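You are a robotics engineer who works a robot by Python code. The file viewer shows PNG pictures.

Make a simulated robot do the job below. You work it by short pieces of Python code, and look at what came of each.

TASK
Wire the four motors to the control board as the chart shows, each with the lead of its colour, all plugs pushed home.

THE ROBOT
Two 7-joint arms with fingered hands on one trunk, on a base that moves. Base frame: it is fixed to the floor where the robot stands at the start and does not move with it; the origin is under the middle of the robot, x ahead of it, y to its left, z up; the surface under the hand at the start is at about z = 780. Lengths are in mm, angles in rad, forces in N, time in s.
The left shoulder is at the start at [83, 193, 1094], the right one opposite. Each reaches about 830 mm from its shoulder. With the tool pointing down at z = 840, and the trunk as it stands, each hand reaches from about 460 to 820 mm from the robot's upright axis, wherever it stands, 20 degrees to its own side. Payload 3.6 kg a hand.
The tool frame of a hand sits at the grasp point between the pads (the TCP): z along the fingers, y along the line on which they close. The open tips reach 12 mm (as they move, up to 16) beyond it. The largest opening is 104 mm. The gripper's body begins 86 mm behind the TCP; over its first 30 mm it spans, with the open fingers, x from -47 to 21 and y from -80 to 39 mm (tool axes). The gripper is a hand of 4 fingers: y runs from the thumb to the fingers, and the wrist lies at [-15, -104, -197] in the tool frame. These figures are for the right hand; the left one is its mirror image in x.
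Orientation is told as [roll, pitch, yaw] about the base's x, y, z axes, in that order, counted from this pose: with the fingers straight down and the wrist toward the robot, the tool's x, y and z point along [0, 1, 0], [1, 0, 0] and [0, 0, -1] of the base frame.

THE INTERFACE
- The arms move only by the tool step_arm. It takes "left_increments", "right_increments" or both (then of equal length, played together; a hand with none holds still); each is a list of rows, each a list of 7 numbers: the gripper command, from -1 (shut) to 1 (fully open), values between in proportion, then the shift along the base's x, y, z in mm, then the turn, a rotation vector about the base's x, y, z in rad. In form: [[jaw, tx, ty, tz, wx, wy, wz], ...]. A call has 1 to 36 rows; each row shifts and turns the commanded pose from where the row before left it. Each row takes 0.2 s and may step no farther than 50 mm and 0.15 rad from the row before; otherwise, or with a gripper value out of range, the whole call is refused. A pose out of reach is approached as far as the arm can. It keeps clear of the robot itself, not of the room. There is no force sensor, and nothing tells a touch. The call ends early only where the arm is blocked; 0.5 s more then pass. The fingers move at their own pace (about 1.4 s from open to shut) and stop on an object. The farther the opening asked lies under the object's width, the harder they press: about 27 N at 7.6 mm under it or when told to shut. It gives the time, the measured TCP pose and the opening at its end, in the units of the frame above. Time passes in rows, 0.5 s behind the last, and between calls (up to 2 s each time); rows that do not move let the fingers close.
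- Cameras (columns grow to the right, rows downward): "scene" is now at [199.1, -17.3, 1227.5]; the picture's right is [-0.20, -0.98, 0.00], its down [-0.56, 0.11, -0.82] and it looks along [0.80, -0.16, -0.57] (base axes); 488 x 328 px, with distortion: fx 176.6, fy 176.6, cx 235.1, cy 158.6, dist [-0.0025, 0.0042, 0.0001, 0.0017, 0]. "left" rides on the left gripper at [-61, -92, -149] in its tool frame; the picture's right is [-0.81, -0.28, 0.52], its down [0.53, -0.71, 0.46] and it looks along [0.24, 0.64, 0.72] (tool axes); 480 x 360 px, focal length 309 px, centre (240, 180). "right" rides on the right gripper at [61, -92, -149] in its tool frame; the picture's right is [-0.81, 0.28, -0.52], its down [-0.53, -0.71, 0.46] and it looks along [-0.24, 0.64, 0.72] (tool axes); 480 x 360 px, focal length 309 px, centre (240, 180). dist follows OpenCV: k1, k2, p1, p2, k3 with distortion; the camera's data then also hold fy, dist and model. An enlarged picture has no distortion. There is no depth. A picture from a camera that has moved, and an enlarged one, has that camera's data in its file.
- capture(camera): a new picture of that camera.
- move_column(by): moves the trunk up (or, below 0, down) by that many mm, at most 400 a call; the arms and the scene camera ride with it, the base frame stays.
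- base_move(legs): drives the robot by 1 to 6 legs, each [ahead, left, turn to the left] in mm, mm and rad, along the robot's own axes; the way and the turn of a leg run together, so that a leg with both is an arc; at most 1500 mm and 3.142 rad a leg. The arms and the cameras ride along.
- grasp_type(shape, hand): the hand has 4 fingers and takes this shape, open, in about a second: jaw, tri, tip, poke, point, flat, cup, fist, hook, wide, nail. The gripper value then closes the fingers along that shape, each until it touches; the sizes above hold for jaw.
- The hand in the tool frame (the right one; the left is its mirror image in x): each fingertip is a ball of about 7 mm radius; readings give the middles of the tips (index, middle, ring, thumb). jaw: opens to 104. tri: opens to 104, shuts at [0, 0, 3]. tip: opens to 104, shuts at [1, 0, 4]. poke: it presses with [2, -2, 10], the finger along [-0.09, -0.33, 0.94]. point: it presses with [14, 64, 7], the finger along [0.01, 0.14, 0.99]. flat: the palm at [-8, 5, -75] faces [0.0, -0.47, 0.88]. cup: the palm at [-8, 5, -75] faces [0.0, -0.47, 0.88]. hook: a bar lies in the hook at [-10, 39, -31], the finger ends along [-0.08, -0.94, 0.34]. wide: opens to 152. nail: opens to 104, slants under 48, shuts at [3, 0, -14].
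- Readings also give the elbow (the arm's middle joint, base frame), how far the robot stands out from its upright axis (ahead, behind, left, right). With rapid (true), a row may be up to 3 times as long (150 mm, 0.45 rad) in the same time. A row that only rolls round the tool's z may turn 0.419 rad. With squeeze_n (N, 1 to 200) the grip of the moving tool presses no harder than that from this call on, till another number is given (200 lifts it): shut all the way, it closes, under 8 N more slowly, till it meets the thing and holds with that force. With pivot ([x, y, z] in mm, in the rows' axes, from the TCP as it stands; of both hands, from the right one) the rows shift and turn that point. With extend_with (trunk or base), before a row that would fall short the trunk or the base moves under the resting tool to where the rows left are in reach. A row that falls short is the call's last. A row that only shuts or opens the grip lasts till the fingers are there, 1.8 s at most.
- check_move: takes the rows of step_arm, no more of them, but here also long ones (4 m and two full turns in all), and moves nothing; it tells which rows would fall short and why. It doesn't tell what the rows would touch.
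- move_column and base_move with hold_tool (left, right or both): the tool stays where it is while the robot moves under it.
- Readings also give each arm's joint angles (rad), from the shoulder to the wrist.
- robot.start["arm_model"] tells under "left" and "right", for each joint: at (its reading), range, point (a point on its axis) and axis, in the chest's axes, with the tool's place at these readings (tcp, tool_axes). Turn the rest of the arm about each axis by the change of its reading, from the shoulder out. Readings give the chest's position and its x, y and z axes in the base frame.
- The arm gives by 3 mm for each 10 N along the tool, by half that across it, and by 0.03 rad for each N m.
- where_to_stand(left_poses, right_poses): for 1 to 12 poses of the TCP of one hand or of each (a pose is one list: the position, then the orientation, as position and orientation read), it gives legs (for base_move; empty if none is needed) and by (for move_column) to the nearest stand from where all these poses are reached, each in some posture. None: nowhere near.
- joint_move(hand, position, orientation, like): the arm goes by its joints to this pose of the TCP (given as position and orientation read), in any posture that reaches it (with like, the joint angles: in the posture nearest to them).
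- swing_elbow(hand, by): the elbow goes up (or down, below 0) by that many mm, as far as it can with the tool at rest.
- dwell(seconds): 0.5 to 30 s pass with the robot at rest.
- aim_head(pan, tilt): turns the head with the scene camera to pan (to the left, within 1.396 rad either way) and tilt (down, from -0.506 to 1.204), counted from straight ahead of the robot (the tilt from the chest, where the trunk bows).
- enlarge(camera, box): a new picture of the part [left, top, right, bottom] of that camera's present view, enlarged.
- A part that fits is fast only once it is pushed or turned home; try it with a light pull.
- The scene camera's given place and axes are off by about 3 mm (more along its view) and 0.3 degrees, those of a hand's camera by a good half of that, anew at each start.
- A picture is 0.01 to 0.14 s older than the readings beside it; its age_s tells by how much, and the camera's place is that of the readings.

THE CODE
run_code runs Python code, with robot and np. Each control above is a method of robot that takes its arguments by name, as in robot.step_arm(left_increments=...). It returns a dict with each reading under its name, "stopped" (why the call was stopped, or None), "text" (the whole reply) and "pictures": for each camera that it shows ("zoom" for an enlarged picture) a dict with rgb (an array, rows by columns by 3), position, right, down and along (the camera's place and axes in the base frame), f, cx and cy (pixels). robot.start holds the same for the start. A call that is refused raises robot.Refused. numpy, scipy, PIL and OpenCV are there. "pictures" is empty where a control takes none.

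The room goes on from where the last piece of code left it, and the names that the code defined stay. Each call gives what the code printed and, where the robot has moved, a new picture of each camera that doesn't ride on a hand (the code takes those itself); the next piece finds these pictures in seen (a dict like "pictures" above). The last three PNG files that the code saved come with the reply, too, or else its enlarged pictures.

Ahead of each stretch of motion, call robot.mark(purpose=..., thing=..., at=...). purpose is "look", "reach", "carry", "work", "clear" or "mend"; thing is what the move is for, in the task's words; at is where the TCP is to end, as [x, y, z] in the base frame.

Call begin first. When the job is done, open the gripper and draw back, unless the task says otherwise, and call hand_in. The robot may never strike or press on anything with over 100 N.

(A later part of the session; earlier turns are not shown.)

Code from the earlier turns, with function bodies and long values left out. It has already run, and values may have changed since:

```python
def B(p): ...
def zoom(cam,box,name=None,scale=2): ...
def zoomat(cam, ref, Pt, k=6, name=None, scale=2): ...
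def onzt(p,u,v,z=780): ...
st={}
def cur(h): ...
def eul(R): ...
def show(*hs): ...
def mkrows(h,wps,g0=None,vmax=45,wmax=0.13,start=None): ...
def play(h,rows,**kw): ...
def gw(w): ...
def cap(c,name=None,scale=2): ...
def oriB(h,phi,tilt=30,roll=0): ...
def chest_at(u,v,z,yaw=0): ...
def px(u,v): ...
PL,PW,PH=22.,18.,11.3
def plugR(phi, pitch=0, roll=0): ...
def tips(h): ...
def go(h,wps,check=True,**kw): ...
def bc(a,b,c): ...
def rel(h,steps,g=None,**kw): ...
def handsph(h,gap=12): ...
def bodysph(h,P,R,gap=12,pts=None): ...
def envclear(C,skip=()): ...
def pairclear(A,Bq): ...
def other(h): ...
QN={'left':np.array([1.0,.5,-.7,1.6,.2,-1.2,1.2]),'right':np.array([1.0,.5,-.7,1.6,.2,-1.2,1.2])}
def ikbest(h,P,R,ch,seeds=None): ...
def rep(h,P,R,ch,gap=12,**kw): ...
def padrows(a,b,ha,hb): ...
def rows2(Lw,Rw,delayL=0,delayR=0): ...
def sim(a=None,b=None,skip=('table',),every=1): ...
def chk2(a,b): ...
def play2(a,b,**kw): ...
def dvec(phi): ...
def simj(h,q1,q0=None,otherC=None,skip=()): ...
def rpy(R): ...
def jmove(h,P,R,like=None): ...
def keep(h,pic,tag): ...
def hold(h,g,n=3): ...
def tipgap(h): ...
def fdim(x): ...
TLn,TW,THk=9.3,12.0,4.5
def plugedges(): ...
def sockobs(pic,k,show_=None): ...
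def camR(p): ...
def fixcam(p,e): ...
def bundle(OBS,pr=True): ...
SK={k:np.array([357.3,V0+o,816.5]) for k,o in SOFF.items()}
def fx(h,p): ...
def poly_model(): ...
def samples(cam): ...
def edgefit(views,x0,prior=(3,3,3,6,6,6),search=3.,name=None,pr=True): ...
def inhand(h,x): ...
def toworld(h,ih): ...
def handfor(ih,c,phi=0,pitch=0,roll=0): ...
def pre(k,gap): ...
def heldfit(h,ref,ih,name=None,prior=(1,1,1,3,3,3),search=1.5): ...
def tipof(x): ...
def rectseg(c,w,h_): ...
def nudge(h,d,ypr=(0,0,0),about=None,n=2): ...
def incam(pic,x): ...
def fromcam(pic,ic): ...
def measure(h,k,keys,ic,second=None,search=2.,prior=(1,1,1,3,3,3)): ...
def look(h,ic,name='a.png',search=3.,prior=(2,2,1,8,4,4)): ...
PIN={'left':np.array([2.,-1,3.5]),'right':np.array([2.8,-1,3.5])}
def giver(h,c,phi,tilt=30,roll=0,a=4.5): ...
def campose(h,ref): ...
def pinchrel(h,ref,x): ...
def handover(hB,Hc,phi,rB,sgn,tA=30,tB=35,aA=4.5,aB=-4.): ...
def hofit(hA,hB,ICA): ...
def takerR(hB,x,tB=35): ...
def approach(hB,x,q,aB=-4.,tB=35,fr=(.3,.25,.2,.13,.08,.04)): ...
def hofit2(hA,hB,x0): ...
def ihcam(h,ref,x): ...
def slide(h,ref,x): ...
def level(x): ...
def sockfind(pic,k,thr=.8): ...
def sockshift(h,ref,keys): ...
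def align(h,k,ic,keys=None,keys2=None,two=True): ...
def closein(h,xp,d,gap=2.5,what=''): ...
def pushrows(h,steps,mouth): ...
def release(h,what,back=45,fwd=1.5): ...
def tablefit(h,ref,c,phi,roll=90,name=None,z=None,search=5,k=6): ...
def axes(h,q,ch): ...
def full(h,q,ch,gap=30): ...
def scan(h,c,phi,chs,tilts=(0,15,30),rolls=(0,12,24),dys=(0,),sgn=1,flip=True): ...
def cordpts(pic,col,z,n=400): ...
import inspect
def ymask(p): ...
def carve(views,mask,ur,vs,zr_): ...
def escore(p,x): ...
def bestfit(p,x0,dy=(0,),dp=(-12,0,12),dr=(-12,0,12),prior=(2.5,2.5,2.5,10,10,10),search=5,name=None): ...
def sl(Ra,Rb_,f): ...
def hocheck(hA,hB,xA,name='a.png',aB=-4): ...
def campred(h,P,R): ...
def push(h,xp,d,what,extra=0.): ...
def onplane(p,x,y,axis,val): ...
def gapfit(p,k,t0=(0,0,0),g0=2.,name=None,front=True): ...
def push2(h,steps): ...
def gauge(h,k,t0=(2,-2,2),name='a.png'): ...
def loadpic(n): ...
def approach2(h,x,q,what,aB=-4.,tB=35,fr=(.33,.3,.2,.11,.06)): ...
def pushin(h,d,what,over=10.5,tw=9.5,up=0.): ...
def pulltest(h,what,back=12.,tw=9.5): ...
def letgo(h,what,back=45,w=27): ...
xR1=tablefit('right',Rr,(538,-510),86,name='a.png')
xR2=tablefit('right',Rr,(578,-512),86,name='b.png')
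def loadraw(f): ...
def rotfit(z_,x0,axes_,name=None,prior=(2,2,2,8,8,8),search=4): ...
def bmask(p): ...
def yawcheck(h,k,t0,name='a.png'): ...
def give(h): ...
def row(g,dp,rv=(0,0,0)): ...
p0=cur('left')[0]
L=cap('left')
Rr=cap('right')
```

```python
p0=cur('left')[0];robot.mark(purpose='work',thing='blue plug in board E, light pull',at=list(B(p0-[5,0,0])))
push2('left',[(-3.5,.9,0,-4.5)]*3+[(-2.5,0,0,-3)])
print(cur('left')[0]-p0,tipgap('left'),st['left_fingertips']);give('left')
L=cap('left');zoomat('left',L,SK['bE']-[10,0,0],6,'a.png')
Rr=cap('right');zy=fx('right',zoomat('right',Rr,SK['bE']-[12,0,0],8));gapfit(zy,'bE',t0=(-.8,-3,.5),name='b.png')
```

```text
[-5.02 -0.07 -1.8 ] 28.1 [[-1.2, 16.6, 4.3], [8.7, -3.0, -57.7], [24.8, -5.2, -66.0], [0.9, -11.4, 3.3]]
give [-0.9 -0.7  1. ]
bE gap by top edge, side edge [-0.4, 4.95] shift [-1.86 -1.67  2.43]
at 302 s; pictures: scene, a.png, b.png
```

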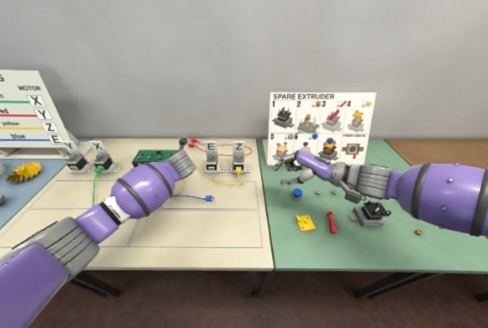

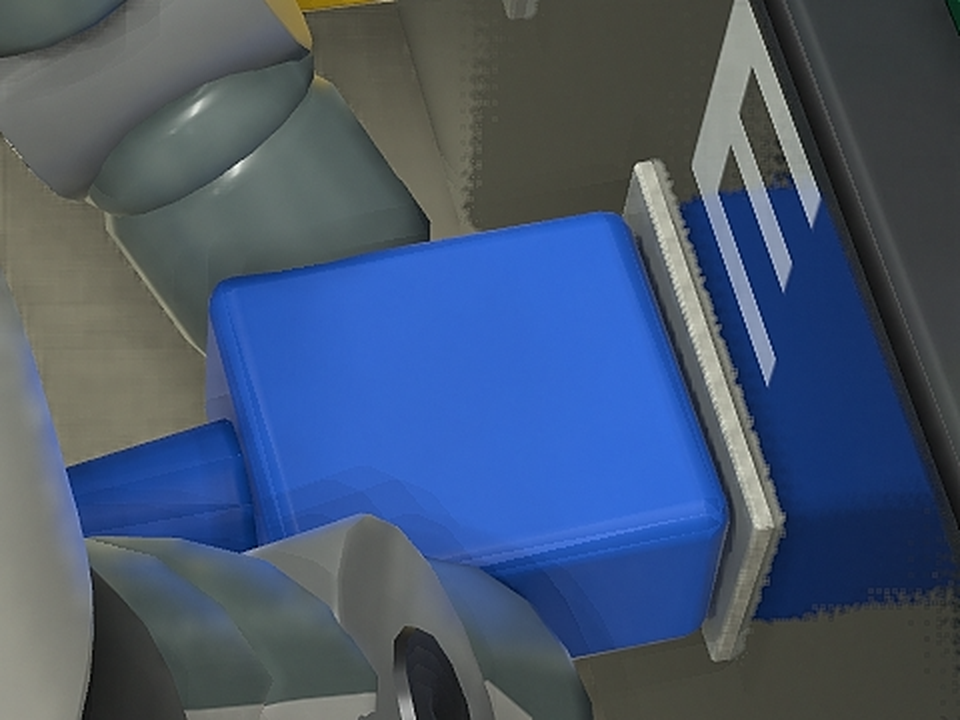

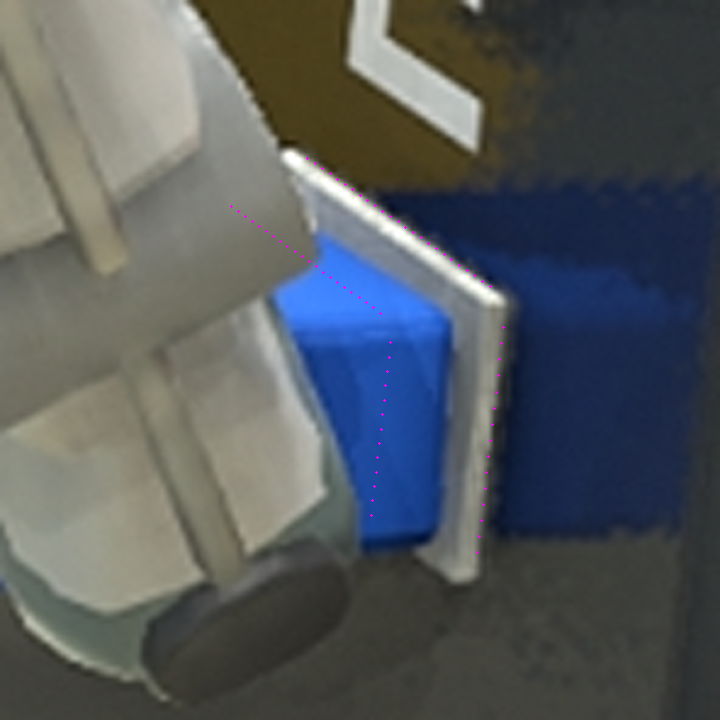

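```python
letgo('left','blue plug in board E',w=24)
Rr=cap('right');zy=fx('right',zoomat('right',Rr,SK['bE']-[12,0,0],8));gapfit(zy,'bE',t0=(-.8,-3,.5),name='a.png')
c0=onzt(fx('right',Rr),165/2,507/2,787);print(c0)
zr=fx('right',zoomat('right',Rr,c0,8));x2=bestfit(zr,[*c0,-85,0,0],dy=(-12,0,12),dp=(0,),dr=(0,),prior=(4,4,.5,10,4,4),search=6,name='b.png')
zoom('scene',[130,130,290,238],'c.png');
```

```text
bE gap by top edge, side edge [-0.25, -0.5] shift [-1.8  -1.74  2.35]
[ 233.19 -627.7   787.  ]
scores [7.28, 5.44, 4.44]
edgefit [ 232.85 -626.43  787.76  -86.97   -0.45    0.15] n [266]
at 305 s; pictures: scene, a.png, b.png, c.png
```

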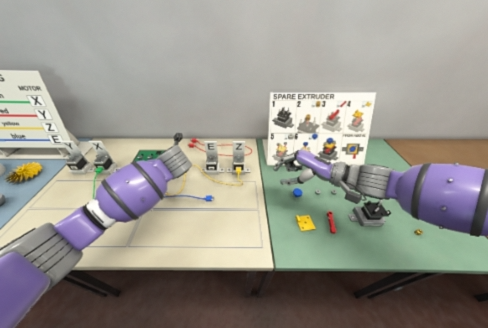

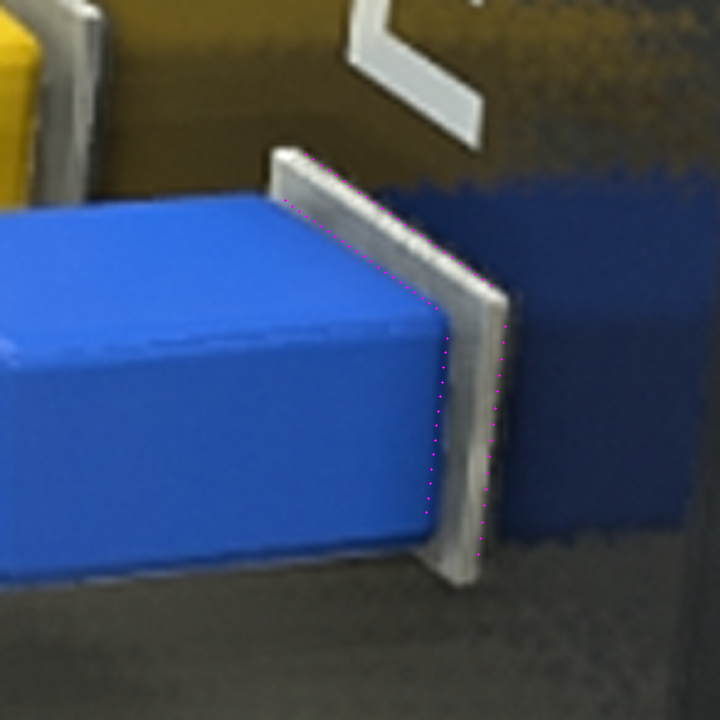

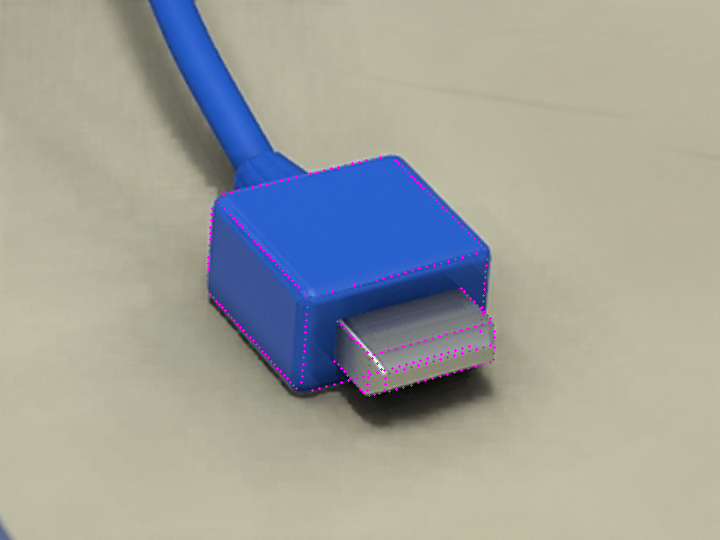

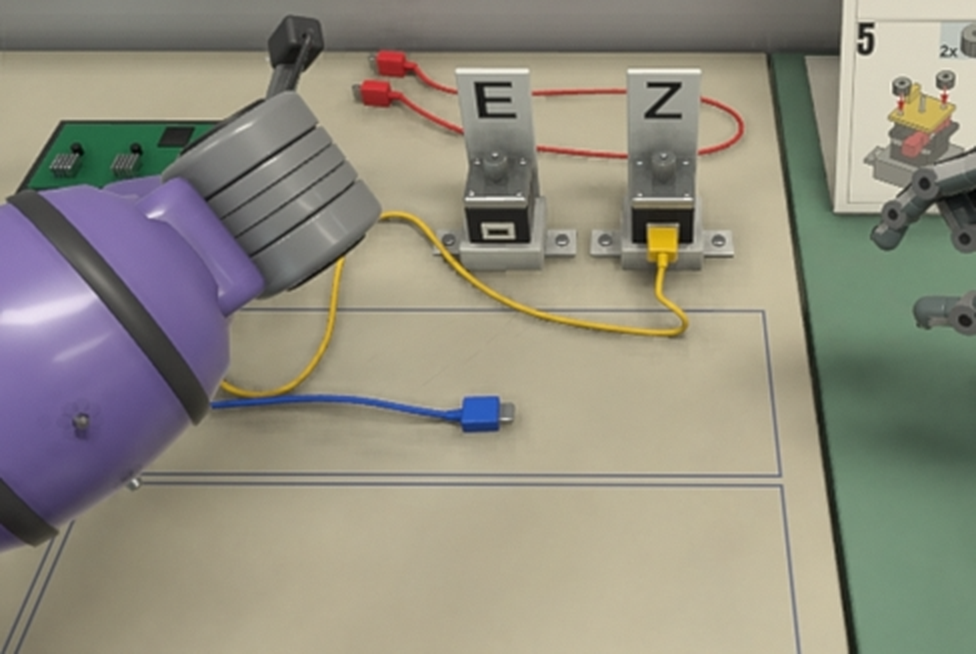

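```python
x2[2]=786.7;x2[4:]=0
Rg=oriB('left',x2[3],35);Pg=x2[:3]+[0,0,1.5]-2.5*dvec(x2[3])-Rg@PIN['left'];p,R=cur('left')
wps=[([275,-510,885],sl(R,Rg,.35),gw(30),25),([240,-585,845],sl(R,Rg,.9),gw(32),25),(Pg-28*Rg[:,2],Rg,gw(32),18)]
sim(mkrows('left',wps),None)
robot.mark(purpose='reach',thing='blue lead, second plug',at=list(B(Pg)))
go('left',wps);show('left')
L=cap('left');zl=fx('left',zoomat('left',L,x2[:3],6));xl=edgefit([zl],x2,prior=(3,3,.4,5,2,2),search=5,name='a.png');q=pinchrel('left',L,xl);print(np.round(tips('left'),1))
```

```text
sim 15 {'pair': (243.5, (26, 0), 0), 'left': (44.0, 'board', 0, 0), 'right': (169.5, 'motZ', 0, 0)} ikerr {'left': np.float64(0.0), 'right': 0}
    left [ 1.26  0.92 -1.3   1.74  0.71 -0.48  1.32] elb [ -85. -306. 1058.]
    right [ 1.74  1.12 -1.82  1.75  0.41  0.31  1.25] elb [  -85. -1191.  1147.]
left p [ 234.34 -607.15  816.6 ] ypr [  2.69  -0.06 -35.12] w 31.8 q [1.246, 0.916, -1.293, 1.724, 0.73, -0.478, 1.295] elb [ -84.7  -304.07 1060.1 ]
base [-305.97 -732.66] 0.009 chest [-258.88 -730.27 1208.5 ] pitch 0.403 stopped None t 308.2
edgefit [ 234.76 -626.51  786.92  -88.16    1.14   -0.99] n [200]
pinch in plug axes [-20.04  -1.96  26.33] pinch line [-0.02  1.    0.02]
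[[ 257.4 -608.4  813.8]
 [ 228.2 -573.7  850.4]
 [ 224.9 -555.9  847. ]
 [ 211.8 -610.   814.5]]
at 308 s; pictures: scene, a.png
```

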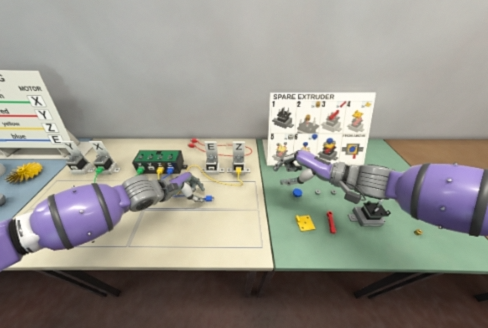

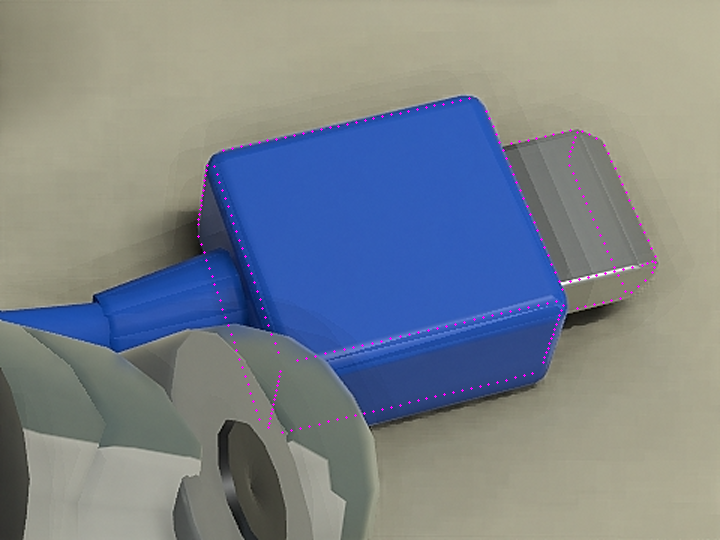

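```python
xl[4:]=0;q=pinchrel('left',L,xl)
approach2('left',xl,q-[0,-.8,1.2],'blue lead, second plug',aB=-2.5)
print(np.round(tips('left'),1));give('left')
L=cap('left');zl=fx('left',zoomat('left',L,x2[:3],6));xl=edgefit([zl],xl,prior=(3,3,.4,5,2,2),search=4,name='a.png');q=pinchrel('left',L,xl)
Rr=cap('right');zr=fx('right',zoomat('right',Rr,x2[:3],8));x2=edgefit([zr],x2,prior=(2,2,.4,4,2,2),search=4);hocheck('right','left',x2,'b.png',aB=-2.5)
```

```text
pinch in plug axes [-19.51  -1.51  26.75] pinch line [-0.02  1.   -0.  ]
[[ 258.2 -623.9  788.2]
 [ 229.4 -588.9  824.9]
 [ 226.2 -571.   821.6]
 [ 212.6 -625.   789.1]]
give [-1.1 -1.6 -1.2]
edgefit [ 235.06 -626.26  786.91  -87.93    1.45    0.31] n [216]
pinch in plug axes [-2.8  -1.03  2.81] pinch line [-0.    1.   -0.01]
edgefit [ 233.16 -625.37  787.07  -86.86   -0.21    0.34] n [272]
index [-0.13 25.13  1.  ] thumb [ -1.47 -20.55   2.14]
at 310 s; pictures: scene, a.png, b.png
```

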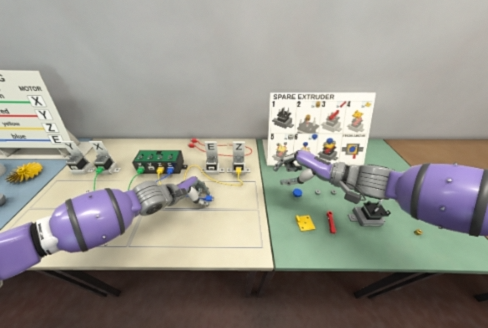

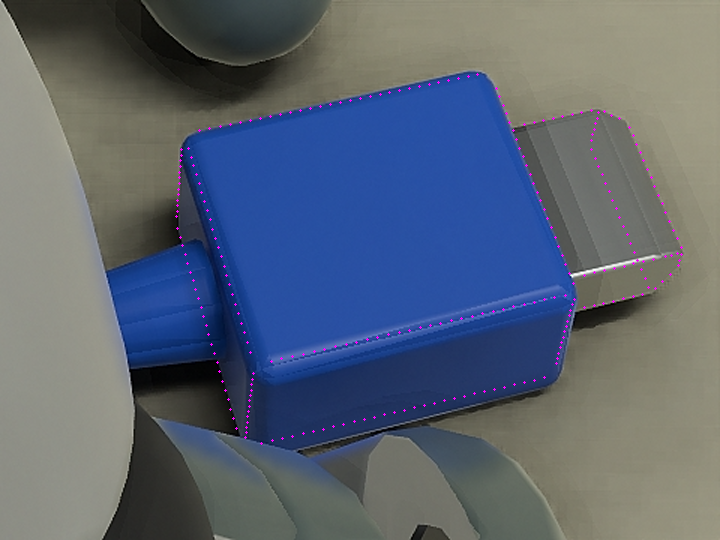

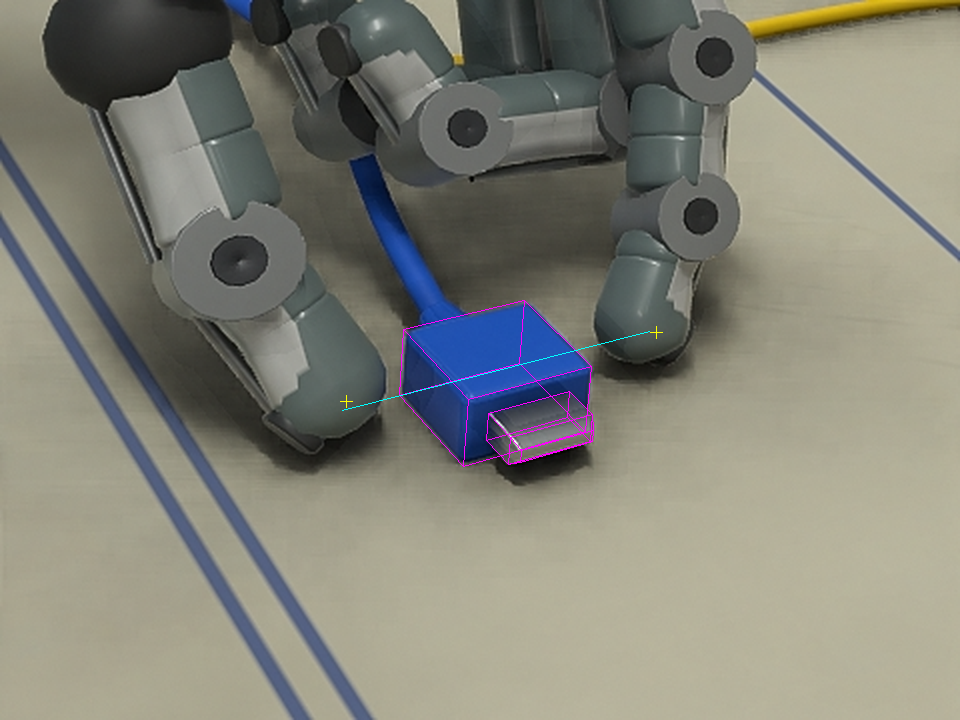

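```python
play('left',[row(gw(26),[0,0,-1.2])]+[row(-1,[0,0,0])]*4)
print(tipgap('left'),st['left_fingertips'])
robot.mark(purpose='carry',thing='blue plug to motor E',at=list(B(pre('mE',12))))
rel('left',[(0,0,6),(1,0,12),(3,0,16)])
L=cap('left');p,R=campose('left',L);x0=np.r_[p+R@PIN['left']+2.5*dvec(-88)-[0,0,2],-88,0,0]
zz=fx('left',zoomat('left',L,x0[:3]+5*dvec(-88),5))
xh=bestfit(zz,x0,dp=(-6,6),dr=(-5,5),prior=(2,2,2,6,6,6),search=4,name='a.png');xh=slide('left',L,xh);pinchrel('left',L,xh)
IH=ihcam('left',L,xh);IC=incam(zz,xh);print(tipgap('left'))
P1,R1=handfor(IH,pre('mE',12));print(P1,eul(R1));p,R=cur('left')
wps=[([250,-622,850],sl(R,R1,.5),-1,22),(P1+[-35,0,22],R1,-1,22),(P1,R1,-1,14)];a=mkrows('left',wps);sim(a,None)
Rr=cap('right');zoomat('right',Rr,x0[:3],6,'b.png');
```

```text
26.8 [[-0.9, 13.1, 2.1], [8.0, -4.3, -56.4], [25.0, -6.8, -63.5], [-1.5, -13.7, 1.6]]
scores [6.44, 6.41, 6.24, 6.21]
edgefit [ 240.3  -624.44  818.91  -91.19    1.27   -3.31] n [168]
slide -2.15
pinch in plug axes [-1.32 -0.82  0.53] pinch line [-0.05  1.    0.06]
30.0
[ 323.18 -626.28  821.08] [ 93.14  -3.25 -36.35]
sim 17 {'pair': (53.4, (26, 0), 16), 'left': (22.7, 'pedE', 7, 16), 'right': (169.7, 'motZ', 0, 0)} ikerr {'left': np.float64(0.0), 'right': 0}
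    left [ 1.22  0.03 -0.97  1.11 -0.28 -1.76  2.54] elb [ -11. -550.  985.]
    right [ 1.74  1.12 -1.82  1.75  0.41  0.31  1.25] elb [  -85. -1190.  1147.]
at 312 s; pictures: scene, a.png, b.png
```

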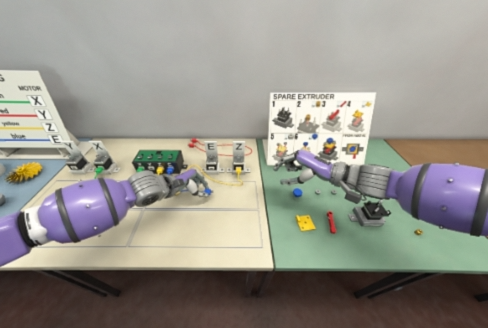

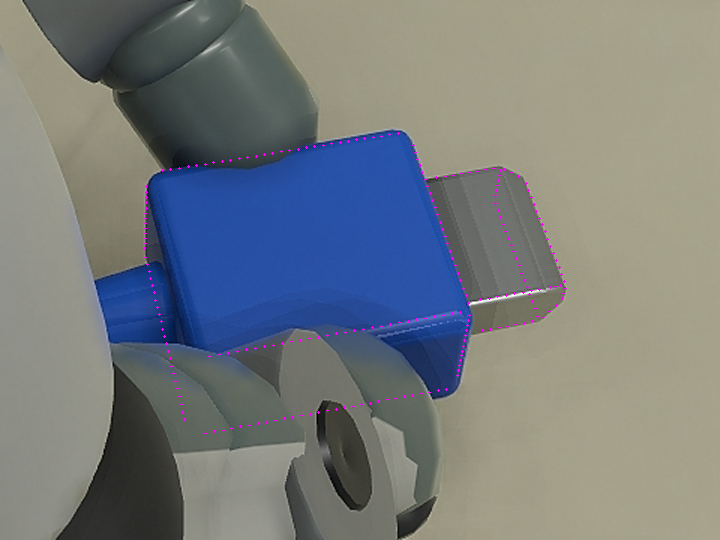

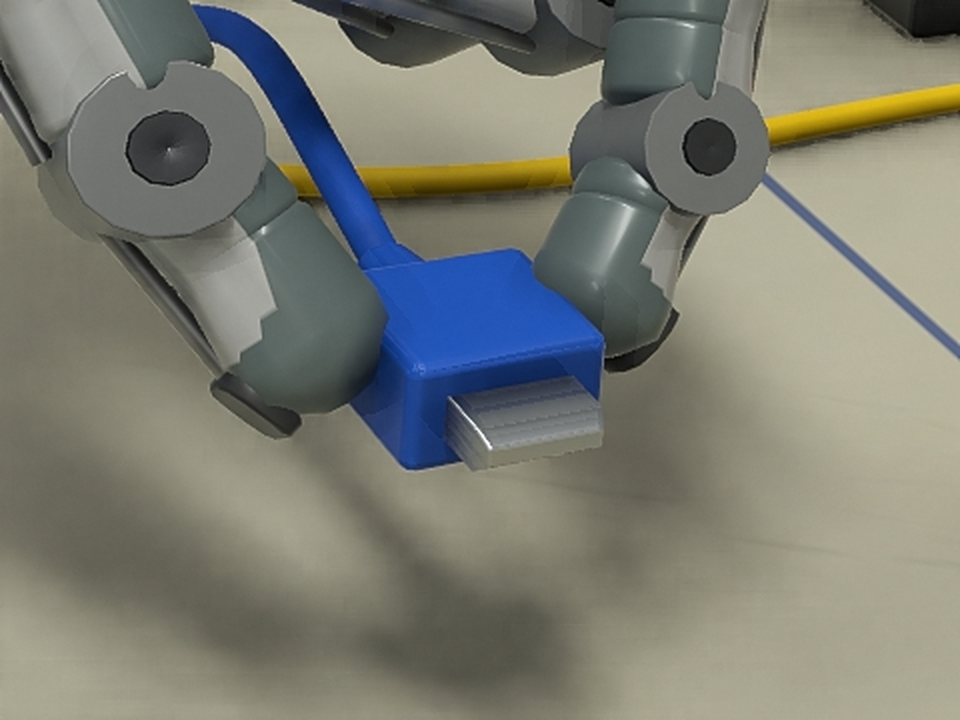

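```python
print(st['left_fingertips'],st['left_grip_width'])
play('left',a,squeeze_n=200);show('left');print(tipgap('left'),st['left_fingertips'])
xp,d,IC=align('left','mE',IC,['mE'],['mE'])
```

```text
[[-1.2, 14.3, 2.9], [7.5, -2.3, -58.9], [26.2, -3.6, -64.8], [-0.7, -15.7, 2.6]] 21.5
left p [ 321.99 -625.85  822.1 ] ypr [ 93.45  -3.38 -36.33] w 21.0 q [1.196, 0.019, -0.934, 1.107, -0.321, -1.751, 2.515] elb [ -13.03 -553.03  984.6 ]
base [-305.97 -732.66] 0.009 chest [-259.17 -730.62 1207.2 ] pitch 0.404 stopped None t 315.9
29.0 [[-0.8, 13.3, 3.6], [7.5, -2.3, -58.9], [25.6, -4.4, -65.2], [-0.7, -15.7, 2.6]]
edgefit [ 323.64 -626.75  818.86    3.8     0.61    2.23] n [196]
   slip [ 0.33 -0.77  0.25  3.34  0.46  2.07]
mE 0.95 | shift [-0.9  -1.51 -1.34]
   d [-12.51   2.3    3.48]
mE 0.98 | shift [-0.45  0.98  1.08]
edgefit [ 323.72 -625.3   819.59    5.12   -0.1     2.32] n [179]
   d [-12.92   1.73   2.04]
=> tip - socket [-11.58   3.76   1.09] sd [0.33 0.42 0.53] ypr [3.8  0.61 2.23]
at 316 s; pictures: scene, a.png, b.png
```

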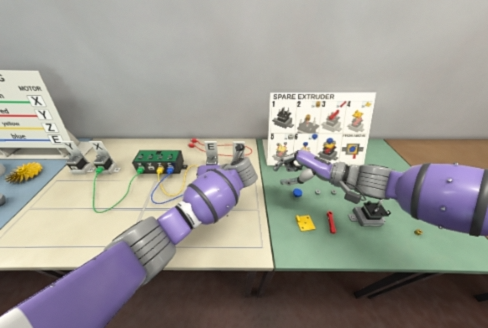

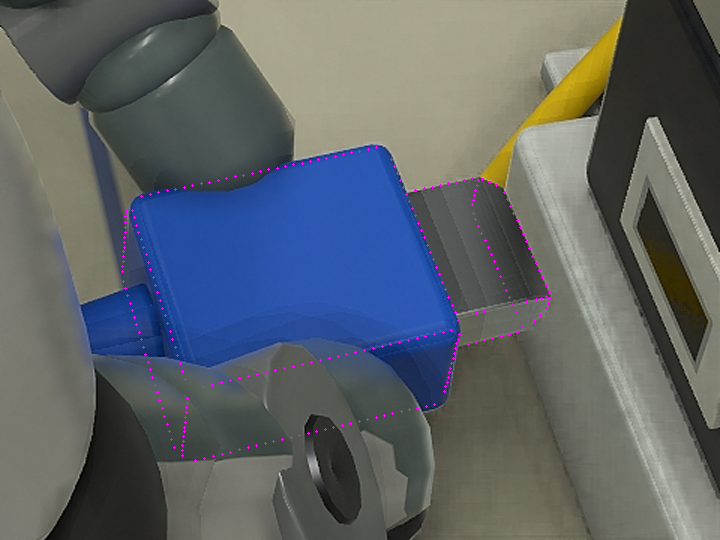

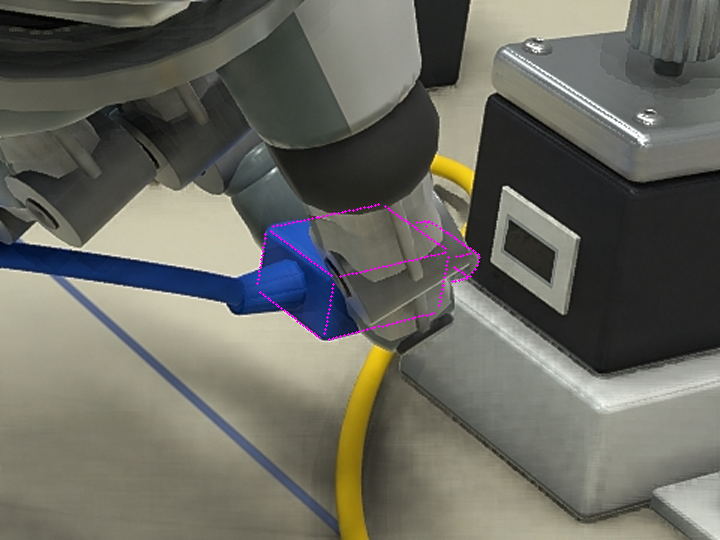

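```python
xq=xp.copy();xq[3]-=2.;xq[:3]=tipof(xp)-plugR(*xq[3:])[:,0]*(PL/2+TLn)
closein('left',xq,d,2.5,'blue plug to motor E')
xp,d,IC=align('left','mE',IC,['mE'],['mE']);print(tipgap('left'));give('left')
```

```text
edgefit [ 333.01 -629.26  817.25    1.95   -0.36    0.67] n [209]
   slip [ 0.35  0.43 -0.71 -0.31 -0.66  0.45]
mE 0.9 | shift [-1.91 -0.97 -1.32]
   d [-2.1 -1.4  2.2]
no mE | => tip - socket [-2.1 -1.4  2.2] sd [0.68 1.12 1.84] ypr [ 1.95 -0.36  0.67]
29.0
give [ 2.4  1.  -0.3]
at 317 s; pictures: scene, a.png
```

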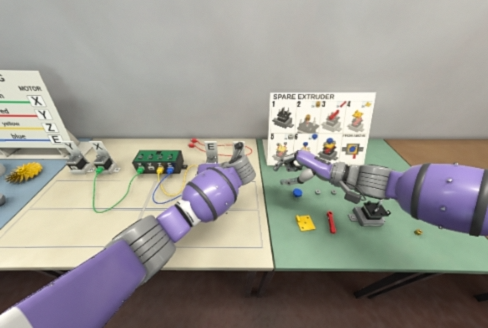

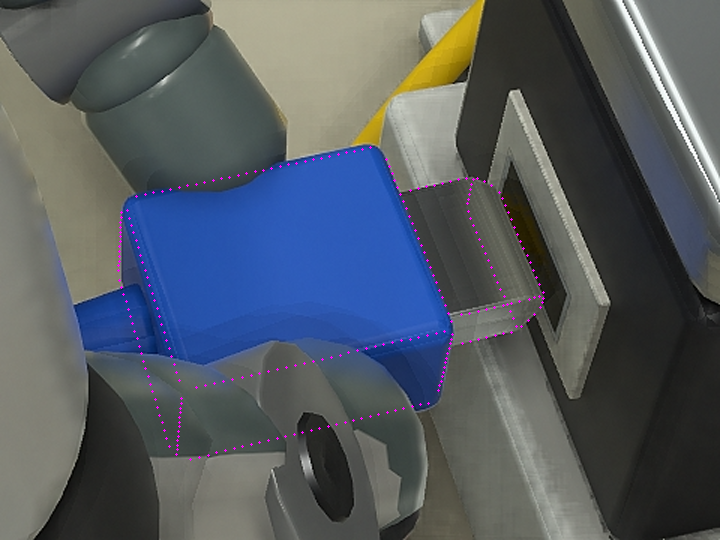

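```python
robot.mark(purpose='work',thing='blue plug into motor E',at=list(B(cur('left')[0]+[10,0,0])))
p0=cur('left')[0];push2('left',[(1.7,0,.1,0),(1.7,0,0,0),(1.7,0,0,.5)]+[(1.6,-.35,.1,2.3)]*5)
print(cur('left')[0]-p0,tipgap('left'),st['left_fingertips'],st['left_joint angles']);give('left')
L=cap('left');zoomat('left',L,SK['mE']-[10,0,0],6,'a.png')
Rr=cap('right');zy=fx('right',zoomat('right',Rr,SK['mE']-[12,0,0],7,'b.png'))
```

```text
[10.87 -0.25  0.4 ] 26.9 [[-0.7, 14.5, 2.9], [7.5, -2.3, -58.9], [25.6, -4.4, -65.2], [4.5, -11.8, 1.1]] [1.293, -0.037, -0.901, 0.935, -0.178, -1.703, 2.667]
give [ 4.4 -0.8 -0.5]
at 319 s; pictures: scene, a.png, b.png
```

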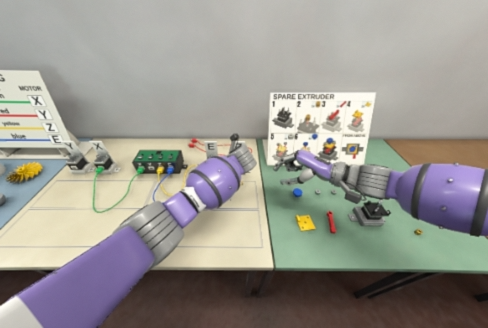

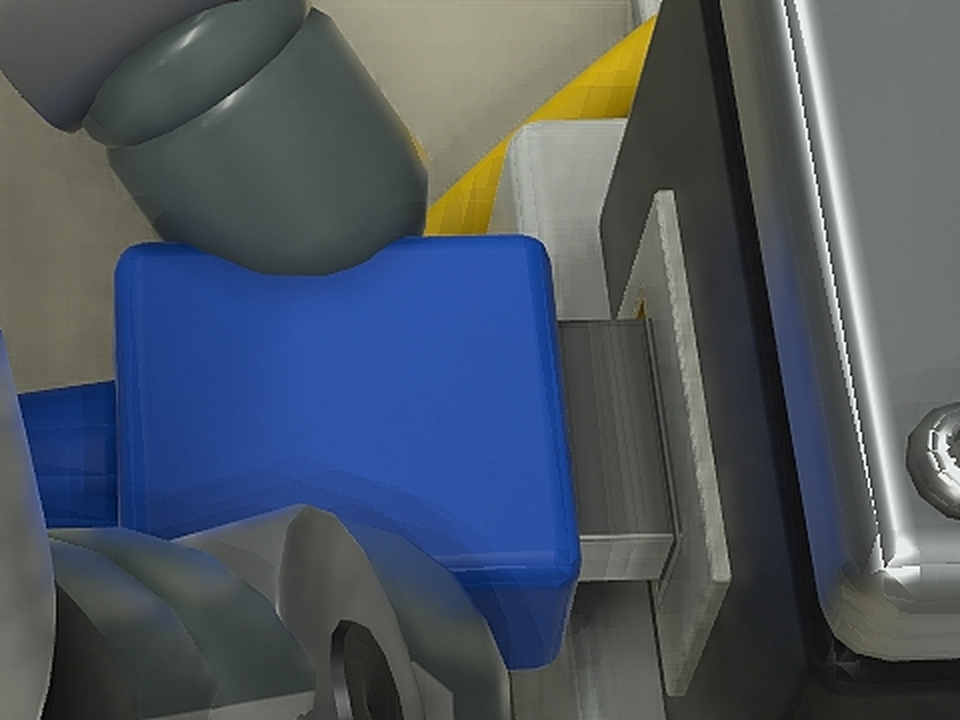

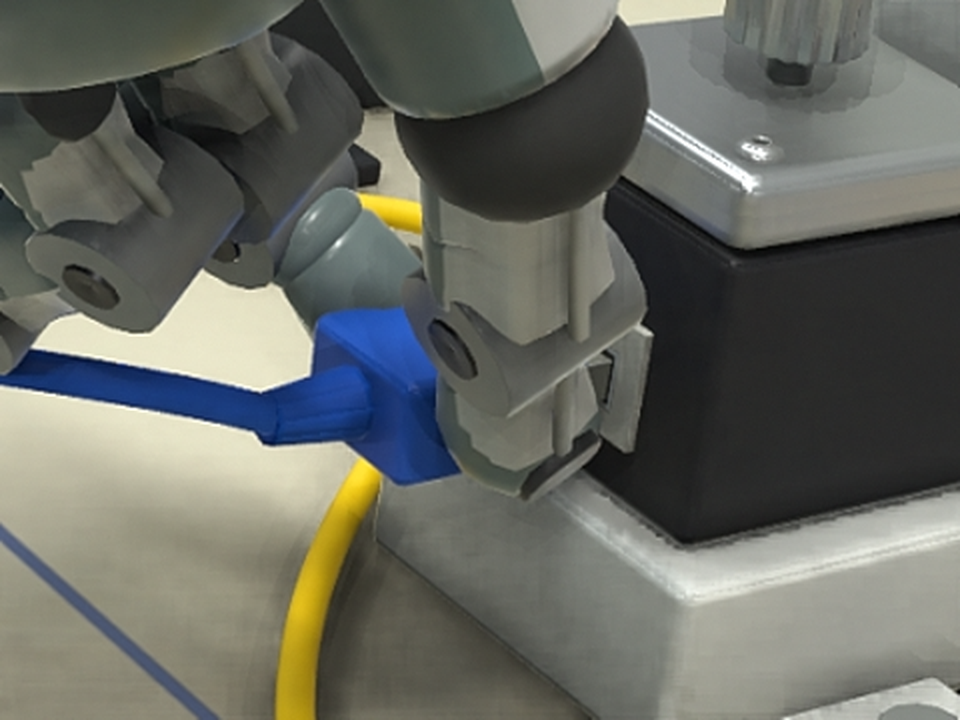

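```python
p0=cur('left')[0];push2('left',[(1.6,-.55,.1,1.7)]*4)
print(cur('left')[0]-p0,tipgap('left'),st['left_fingertips'],st['left_joint angles'],st['stopped']);give('left')
L=cap('left');zoomat('left',L,SK['mE']-[10,0,0],6,'a.png')
Rr=cap('right');zy=fx('right',zoomat('right',Rr,SK['mE']-[12,0,0],7,'b.png'))
```

```text
[5.18 0.91 0.5 ] 26.8 [[-0.2, 15.3, 3.4], [7.5, -2.3, -58.9], [25.6, -4.4, -65.2], [5.6, -10.8, 1.4]] [1.368, -0.052, -0.951, 0.833, -0.037, -1.693, 2.789] None
give [ 5.5 -3.4 -0.5]
at 321 s; pictures: scene, a.png, b.png
```

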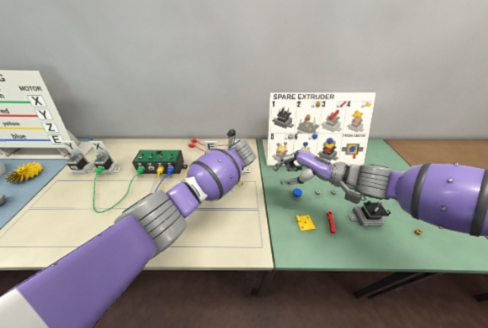

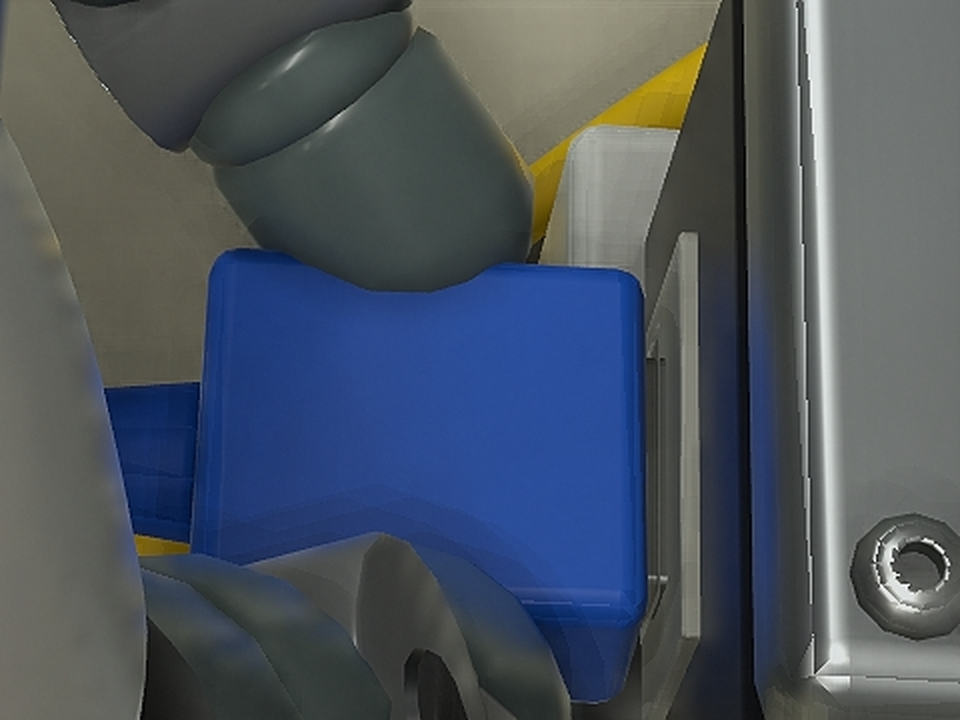

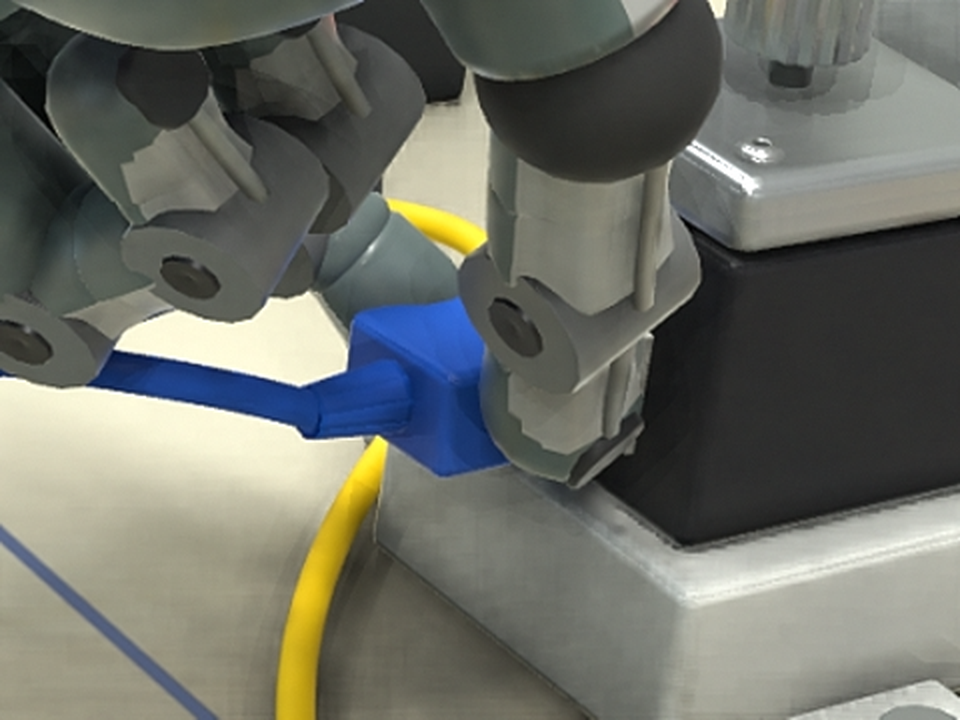

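```python
p0=cur('left')[0];push2('left',[(1.1,.3,0,0)]*3)
print(cur('left')[0]-p0,tipgap('left'),st['left_fingertips'],st['stopped']);give('left')
L=cap('left');zoomat('left',L,SK['mE']-[10,0,0],6,'a.png');
```

```text
[ 3.02 -1.6   0.2 ] 27.8 [[-0.2, 15.3, 3.4], [7.5, -2.3, -58.9], [25.6, -4.4, -65.2], [7.5, -11.2, -0.2]] None
give [ 6.1 -0.7 -0.8]
at 321 s; pictures: scene, a.png
```

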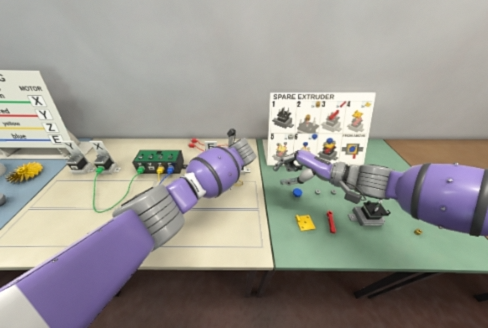

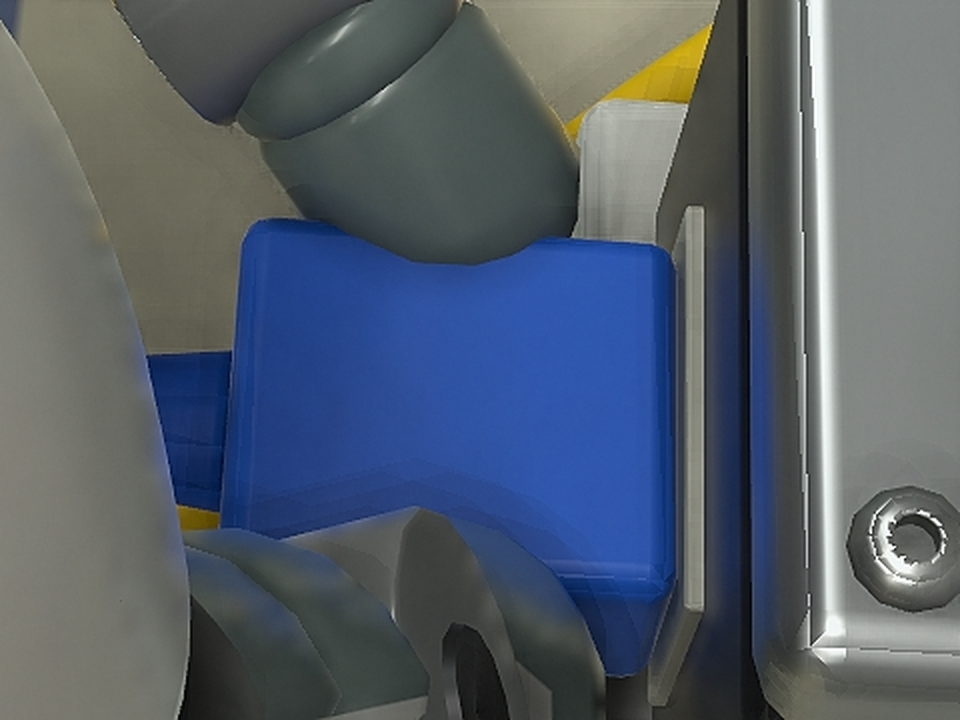

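```python
p0=cur('left')[0];robot.mark(purpose='work',thing='blue plug in motor E, light pull',at=list(B(p0-[5,0,0])))
push2('left',[(-3.7,.8,0,-4.7)]*3+[(-2.8,0,0,-3)])
print(cur('left')[0]-p0,tipgap('left'),st['left_fingertips']);give('left')
L=cap('left');zoomat('left',L,SK['mE']-[10,0,0],6,'a.png');
```

```text
[-7.33  1.41 -0.4 ] 26.6 [[-0.8, 13.6, 4.3], [7.5, -2.3, -58.9], [26.2, -3.9, -65.7], [-0.6, -12.9, 2.0]]
give [-1.  -0.1 -0.5]
at 323 s; pictures: scene, a.png
```

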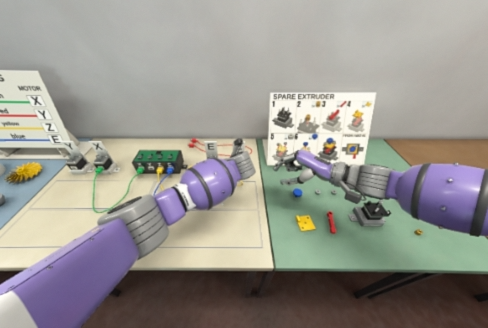

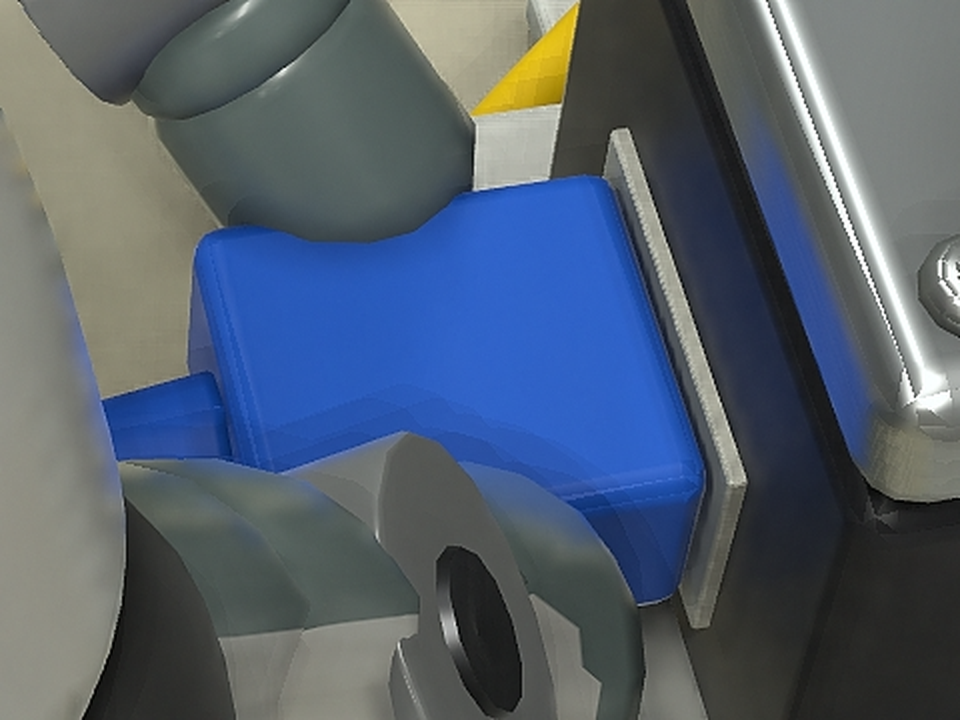

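```python
letgo('left','blue plug in motor E')
src=inspect.getsource(gapfit).replace("np.arange(-.5,5,.05)","np.arange(-1.3,3,.05)");exec(src)
Rr=cap('right')
for k,t0,n in (('mE',(-.5,0,1),'a.png'),('bE',(-1.5,-2,2),'b.png'),('bZ',(-1.5,-2,2),'c.png')):
    zy=fx('right',zoomat('right',Rr,SK[k]-[12,0,0],8));gapfit(zy,k,t0=t0,name=n)
print(xR1,xR2)
res=[]
for bv in (-420,-520,-620,-700):
 for cz in (1140,1205):
  ch=chest_at(-200,bv,cz)
  for t in (25,):
    for ro in (0,8,16):
        P,R=giver('left',[541,-507,791],83,t,ro);q,e=ikbest('left',P,R,ch,seeds=[QN['left']]);cl=envclear(full('left',q,ch,22),skip=('table',))
        print(bv,cz,t,ro,round(e,1),cl[0],eul(R).round().tolist(),q.round(2).tolist())
```

```text
mE gap by top edge, side edge [-0.45, -1.05] shift [ 0.22 -0.76  0.67]
bE gap by top edge, side edge [-1.3, -1.3] shift [ 0.52 -2.28  4.  ]
bZ gap by top edge, side edge [-1.3, -0.95] shift [-5.47 -1.38 -1.65]
[ 543.31 -510.28  789.24   83.03   -0.09   91.19] [ 583.15 -515.79  789.3    83.28    0.15   90.35]
-420 1140 25 0 16.0 (37.5, 'board', 12) [-7.0, 0.0, -25.0] [1.79, -0.18, -1.37, 0.2, 1.55, -0.58, 0.24]
-420 1140 25 8 0.6 (34.7, 'board', 25) [-7.0, -8.0, -25.0] [1.74, -0.15, -1.35, 0.27, 1.49, -0.45, 0.24]
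-420 1140 25 16 0.0 (16.6, 'board', 25) [-7.0, -16.0, -25.0] [1.65, 0.01, -1.3, 0.62, 0.94, -0.36, 0.69]
-420 1205 25 0 46.3 (19.8, 'board', 11) [-7.0, 0.0, -25.0] [1.56, -0.17, -1.34, 0.2, 1.5, -0.46, 0.21]
-420 1205 25 8 33.0 (16.3, 'board', 12) [-7.0, -8.0, -25.0] [1.52, -0.18, -1.27, 0.2, 1.48, -0.33, 0.1]
-420 1205 25 16 23.0 (10.7, 'board', 12) [-7.0, -16.0, -25.0] [1.47, -0.18, -1.16, 0.2, 1.55, -0.2, -0.14]
-520 1140 25 0 0.2 (30.3, 'wall', 21) [-7.0, 0.0, -25.0] [1.74, 0.03, -1.12, 0.32, 1.45, -0.69, 0.08]
-520 1140 25 8 0.0 (35.0, 'board', 25) [-7.0, -8.0, -25.0] [1.52, 0.11, -0.69, 0.7, 0.91, -0.7, 0.19]
-520 1140 25 16 0.0 (16.6, 'board', 25) [-7.0, -16.0, -25.0] [1.42, 0.16, -0.7, 0.86, 0.85, -0.58, 0.23]
-520 1205 25 0 29.3 (29.5, 'board', 12) [-7.0, 0.0, -25.0] [1.52, -0.05, -0.74, 0.2, 1.18, -0.59, -0.1]
-520 1205 25 8 15.7 (26.6, 'board', 12) [-7.0, -8.0, -25.0] [1.5, -0.03, -0.96, 0.2, 1.55, -0.44, -0.28]
-520 1205 25 16 5.6 (14.8, 'sinks', 41) [-7.0, -16.0, -25.0] [1.46, -0.02, -1.02, 0.2, 1.9, -0.33, -0.62]
-620 1140 25 0 0.1 (30.1, 'wall', 21) [-7.0, 0.0, -25.0] [1.65, 0.18, -0.67, 0.42, 1.18, -0.85, -0.11]
-620 1140 25 8 0.0 (35.0, 'board', 25) [-7.0, -8.0, -25.0] [1.5, 0.28, -0.65, 0.73, 1.13, -0.75, -0.02]
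-620 1140 25 16 0.0 (15.9, 'sinks', 40) [-7.0, -16.0, -25.0] [1.4, 0.34, -0.65, 0.87, 1.14, -0.62, -0.04]
-620 1205 25 0 26.4 (31.5, 'board', 12) [-7.0, 0.0, -25.0] [1.52, 0.1, -0.65, 0.2, 1.29, -0.68, -0.33]
-620 1205 25 8 13.3 (28.5, 'board', 12) [-7.0, -8.0, -25.0] [1.48, 0.11, -0.67, 0.2, 1.5, -0.58, -0.53]
-620 1205 25 16 3.8 (15.5, 'sinks', 41) [-7.0, -16.0, -25.0] [1.44, 0.13, -0.72, 0.2, 1.81, -0.49, -0.82]
-700 1140 25 0 5.0 (34.8, 'wall', 21) [-7.0, 0.0, -25.0] [1.72, 0.24, -0.53, 0.2, 1.25, -0.89, -0.4]
-700 1140 25 8 0.0 (35.0, 'board', 25) [-7.0, -8.0, -25.0] [1.55, 0.37, -0.64, 0.57, 1.35, -0.79, -0.29]
-700 1140 25 16 0.0 (14.0, 'sinks', 40) [-7.0, -16.0, -25.0] [1.43, 0.43, -0.62, 0.76, 1.42, -0.67, -0.33]
-700 1205 25 0 33.9 (27.8, 'board', 12) [-7.0, 0.0, -25.0] [1.52, 0.23, -0.72, 0.2, 1.48, -0.74, -0.46]
-700 1205 25 8 21.6 (23.3, 'board', 12) [-7.0, -8.0, -25.0] [1.48, 0.24, -0.68, 0.2, 1.63, -0.66, -0.67]
-700 1205 25 16 12.8 (16.7, 'board', 25) [-7.0, -16.0, -25.0] [1.44, 0.25, -0.71, 0.2, 1.91, -0.59, -0.94]
at 325 s; pictures: scene, a.png, b.png, c.png
```

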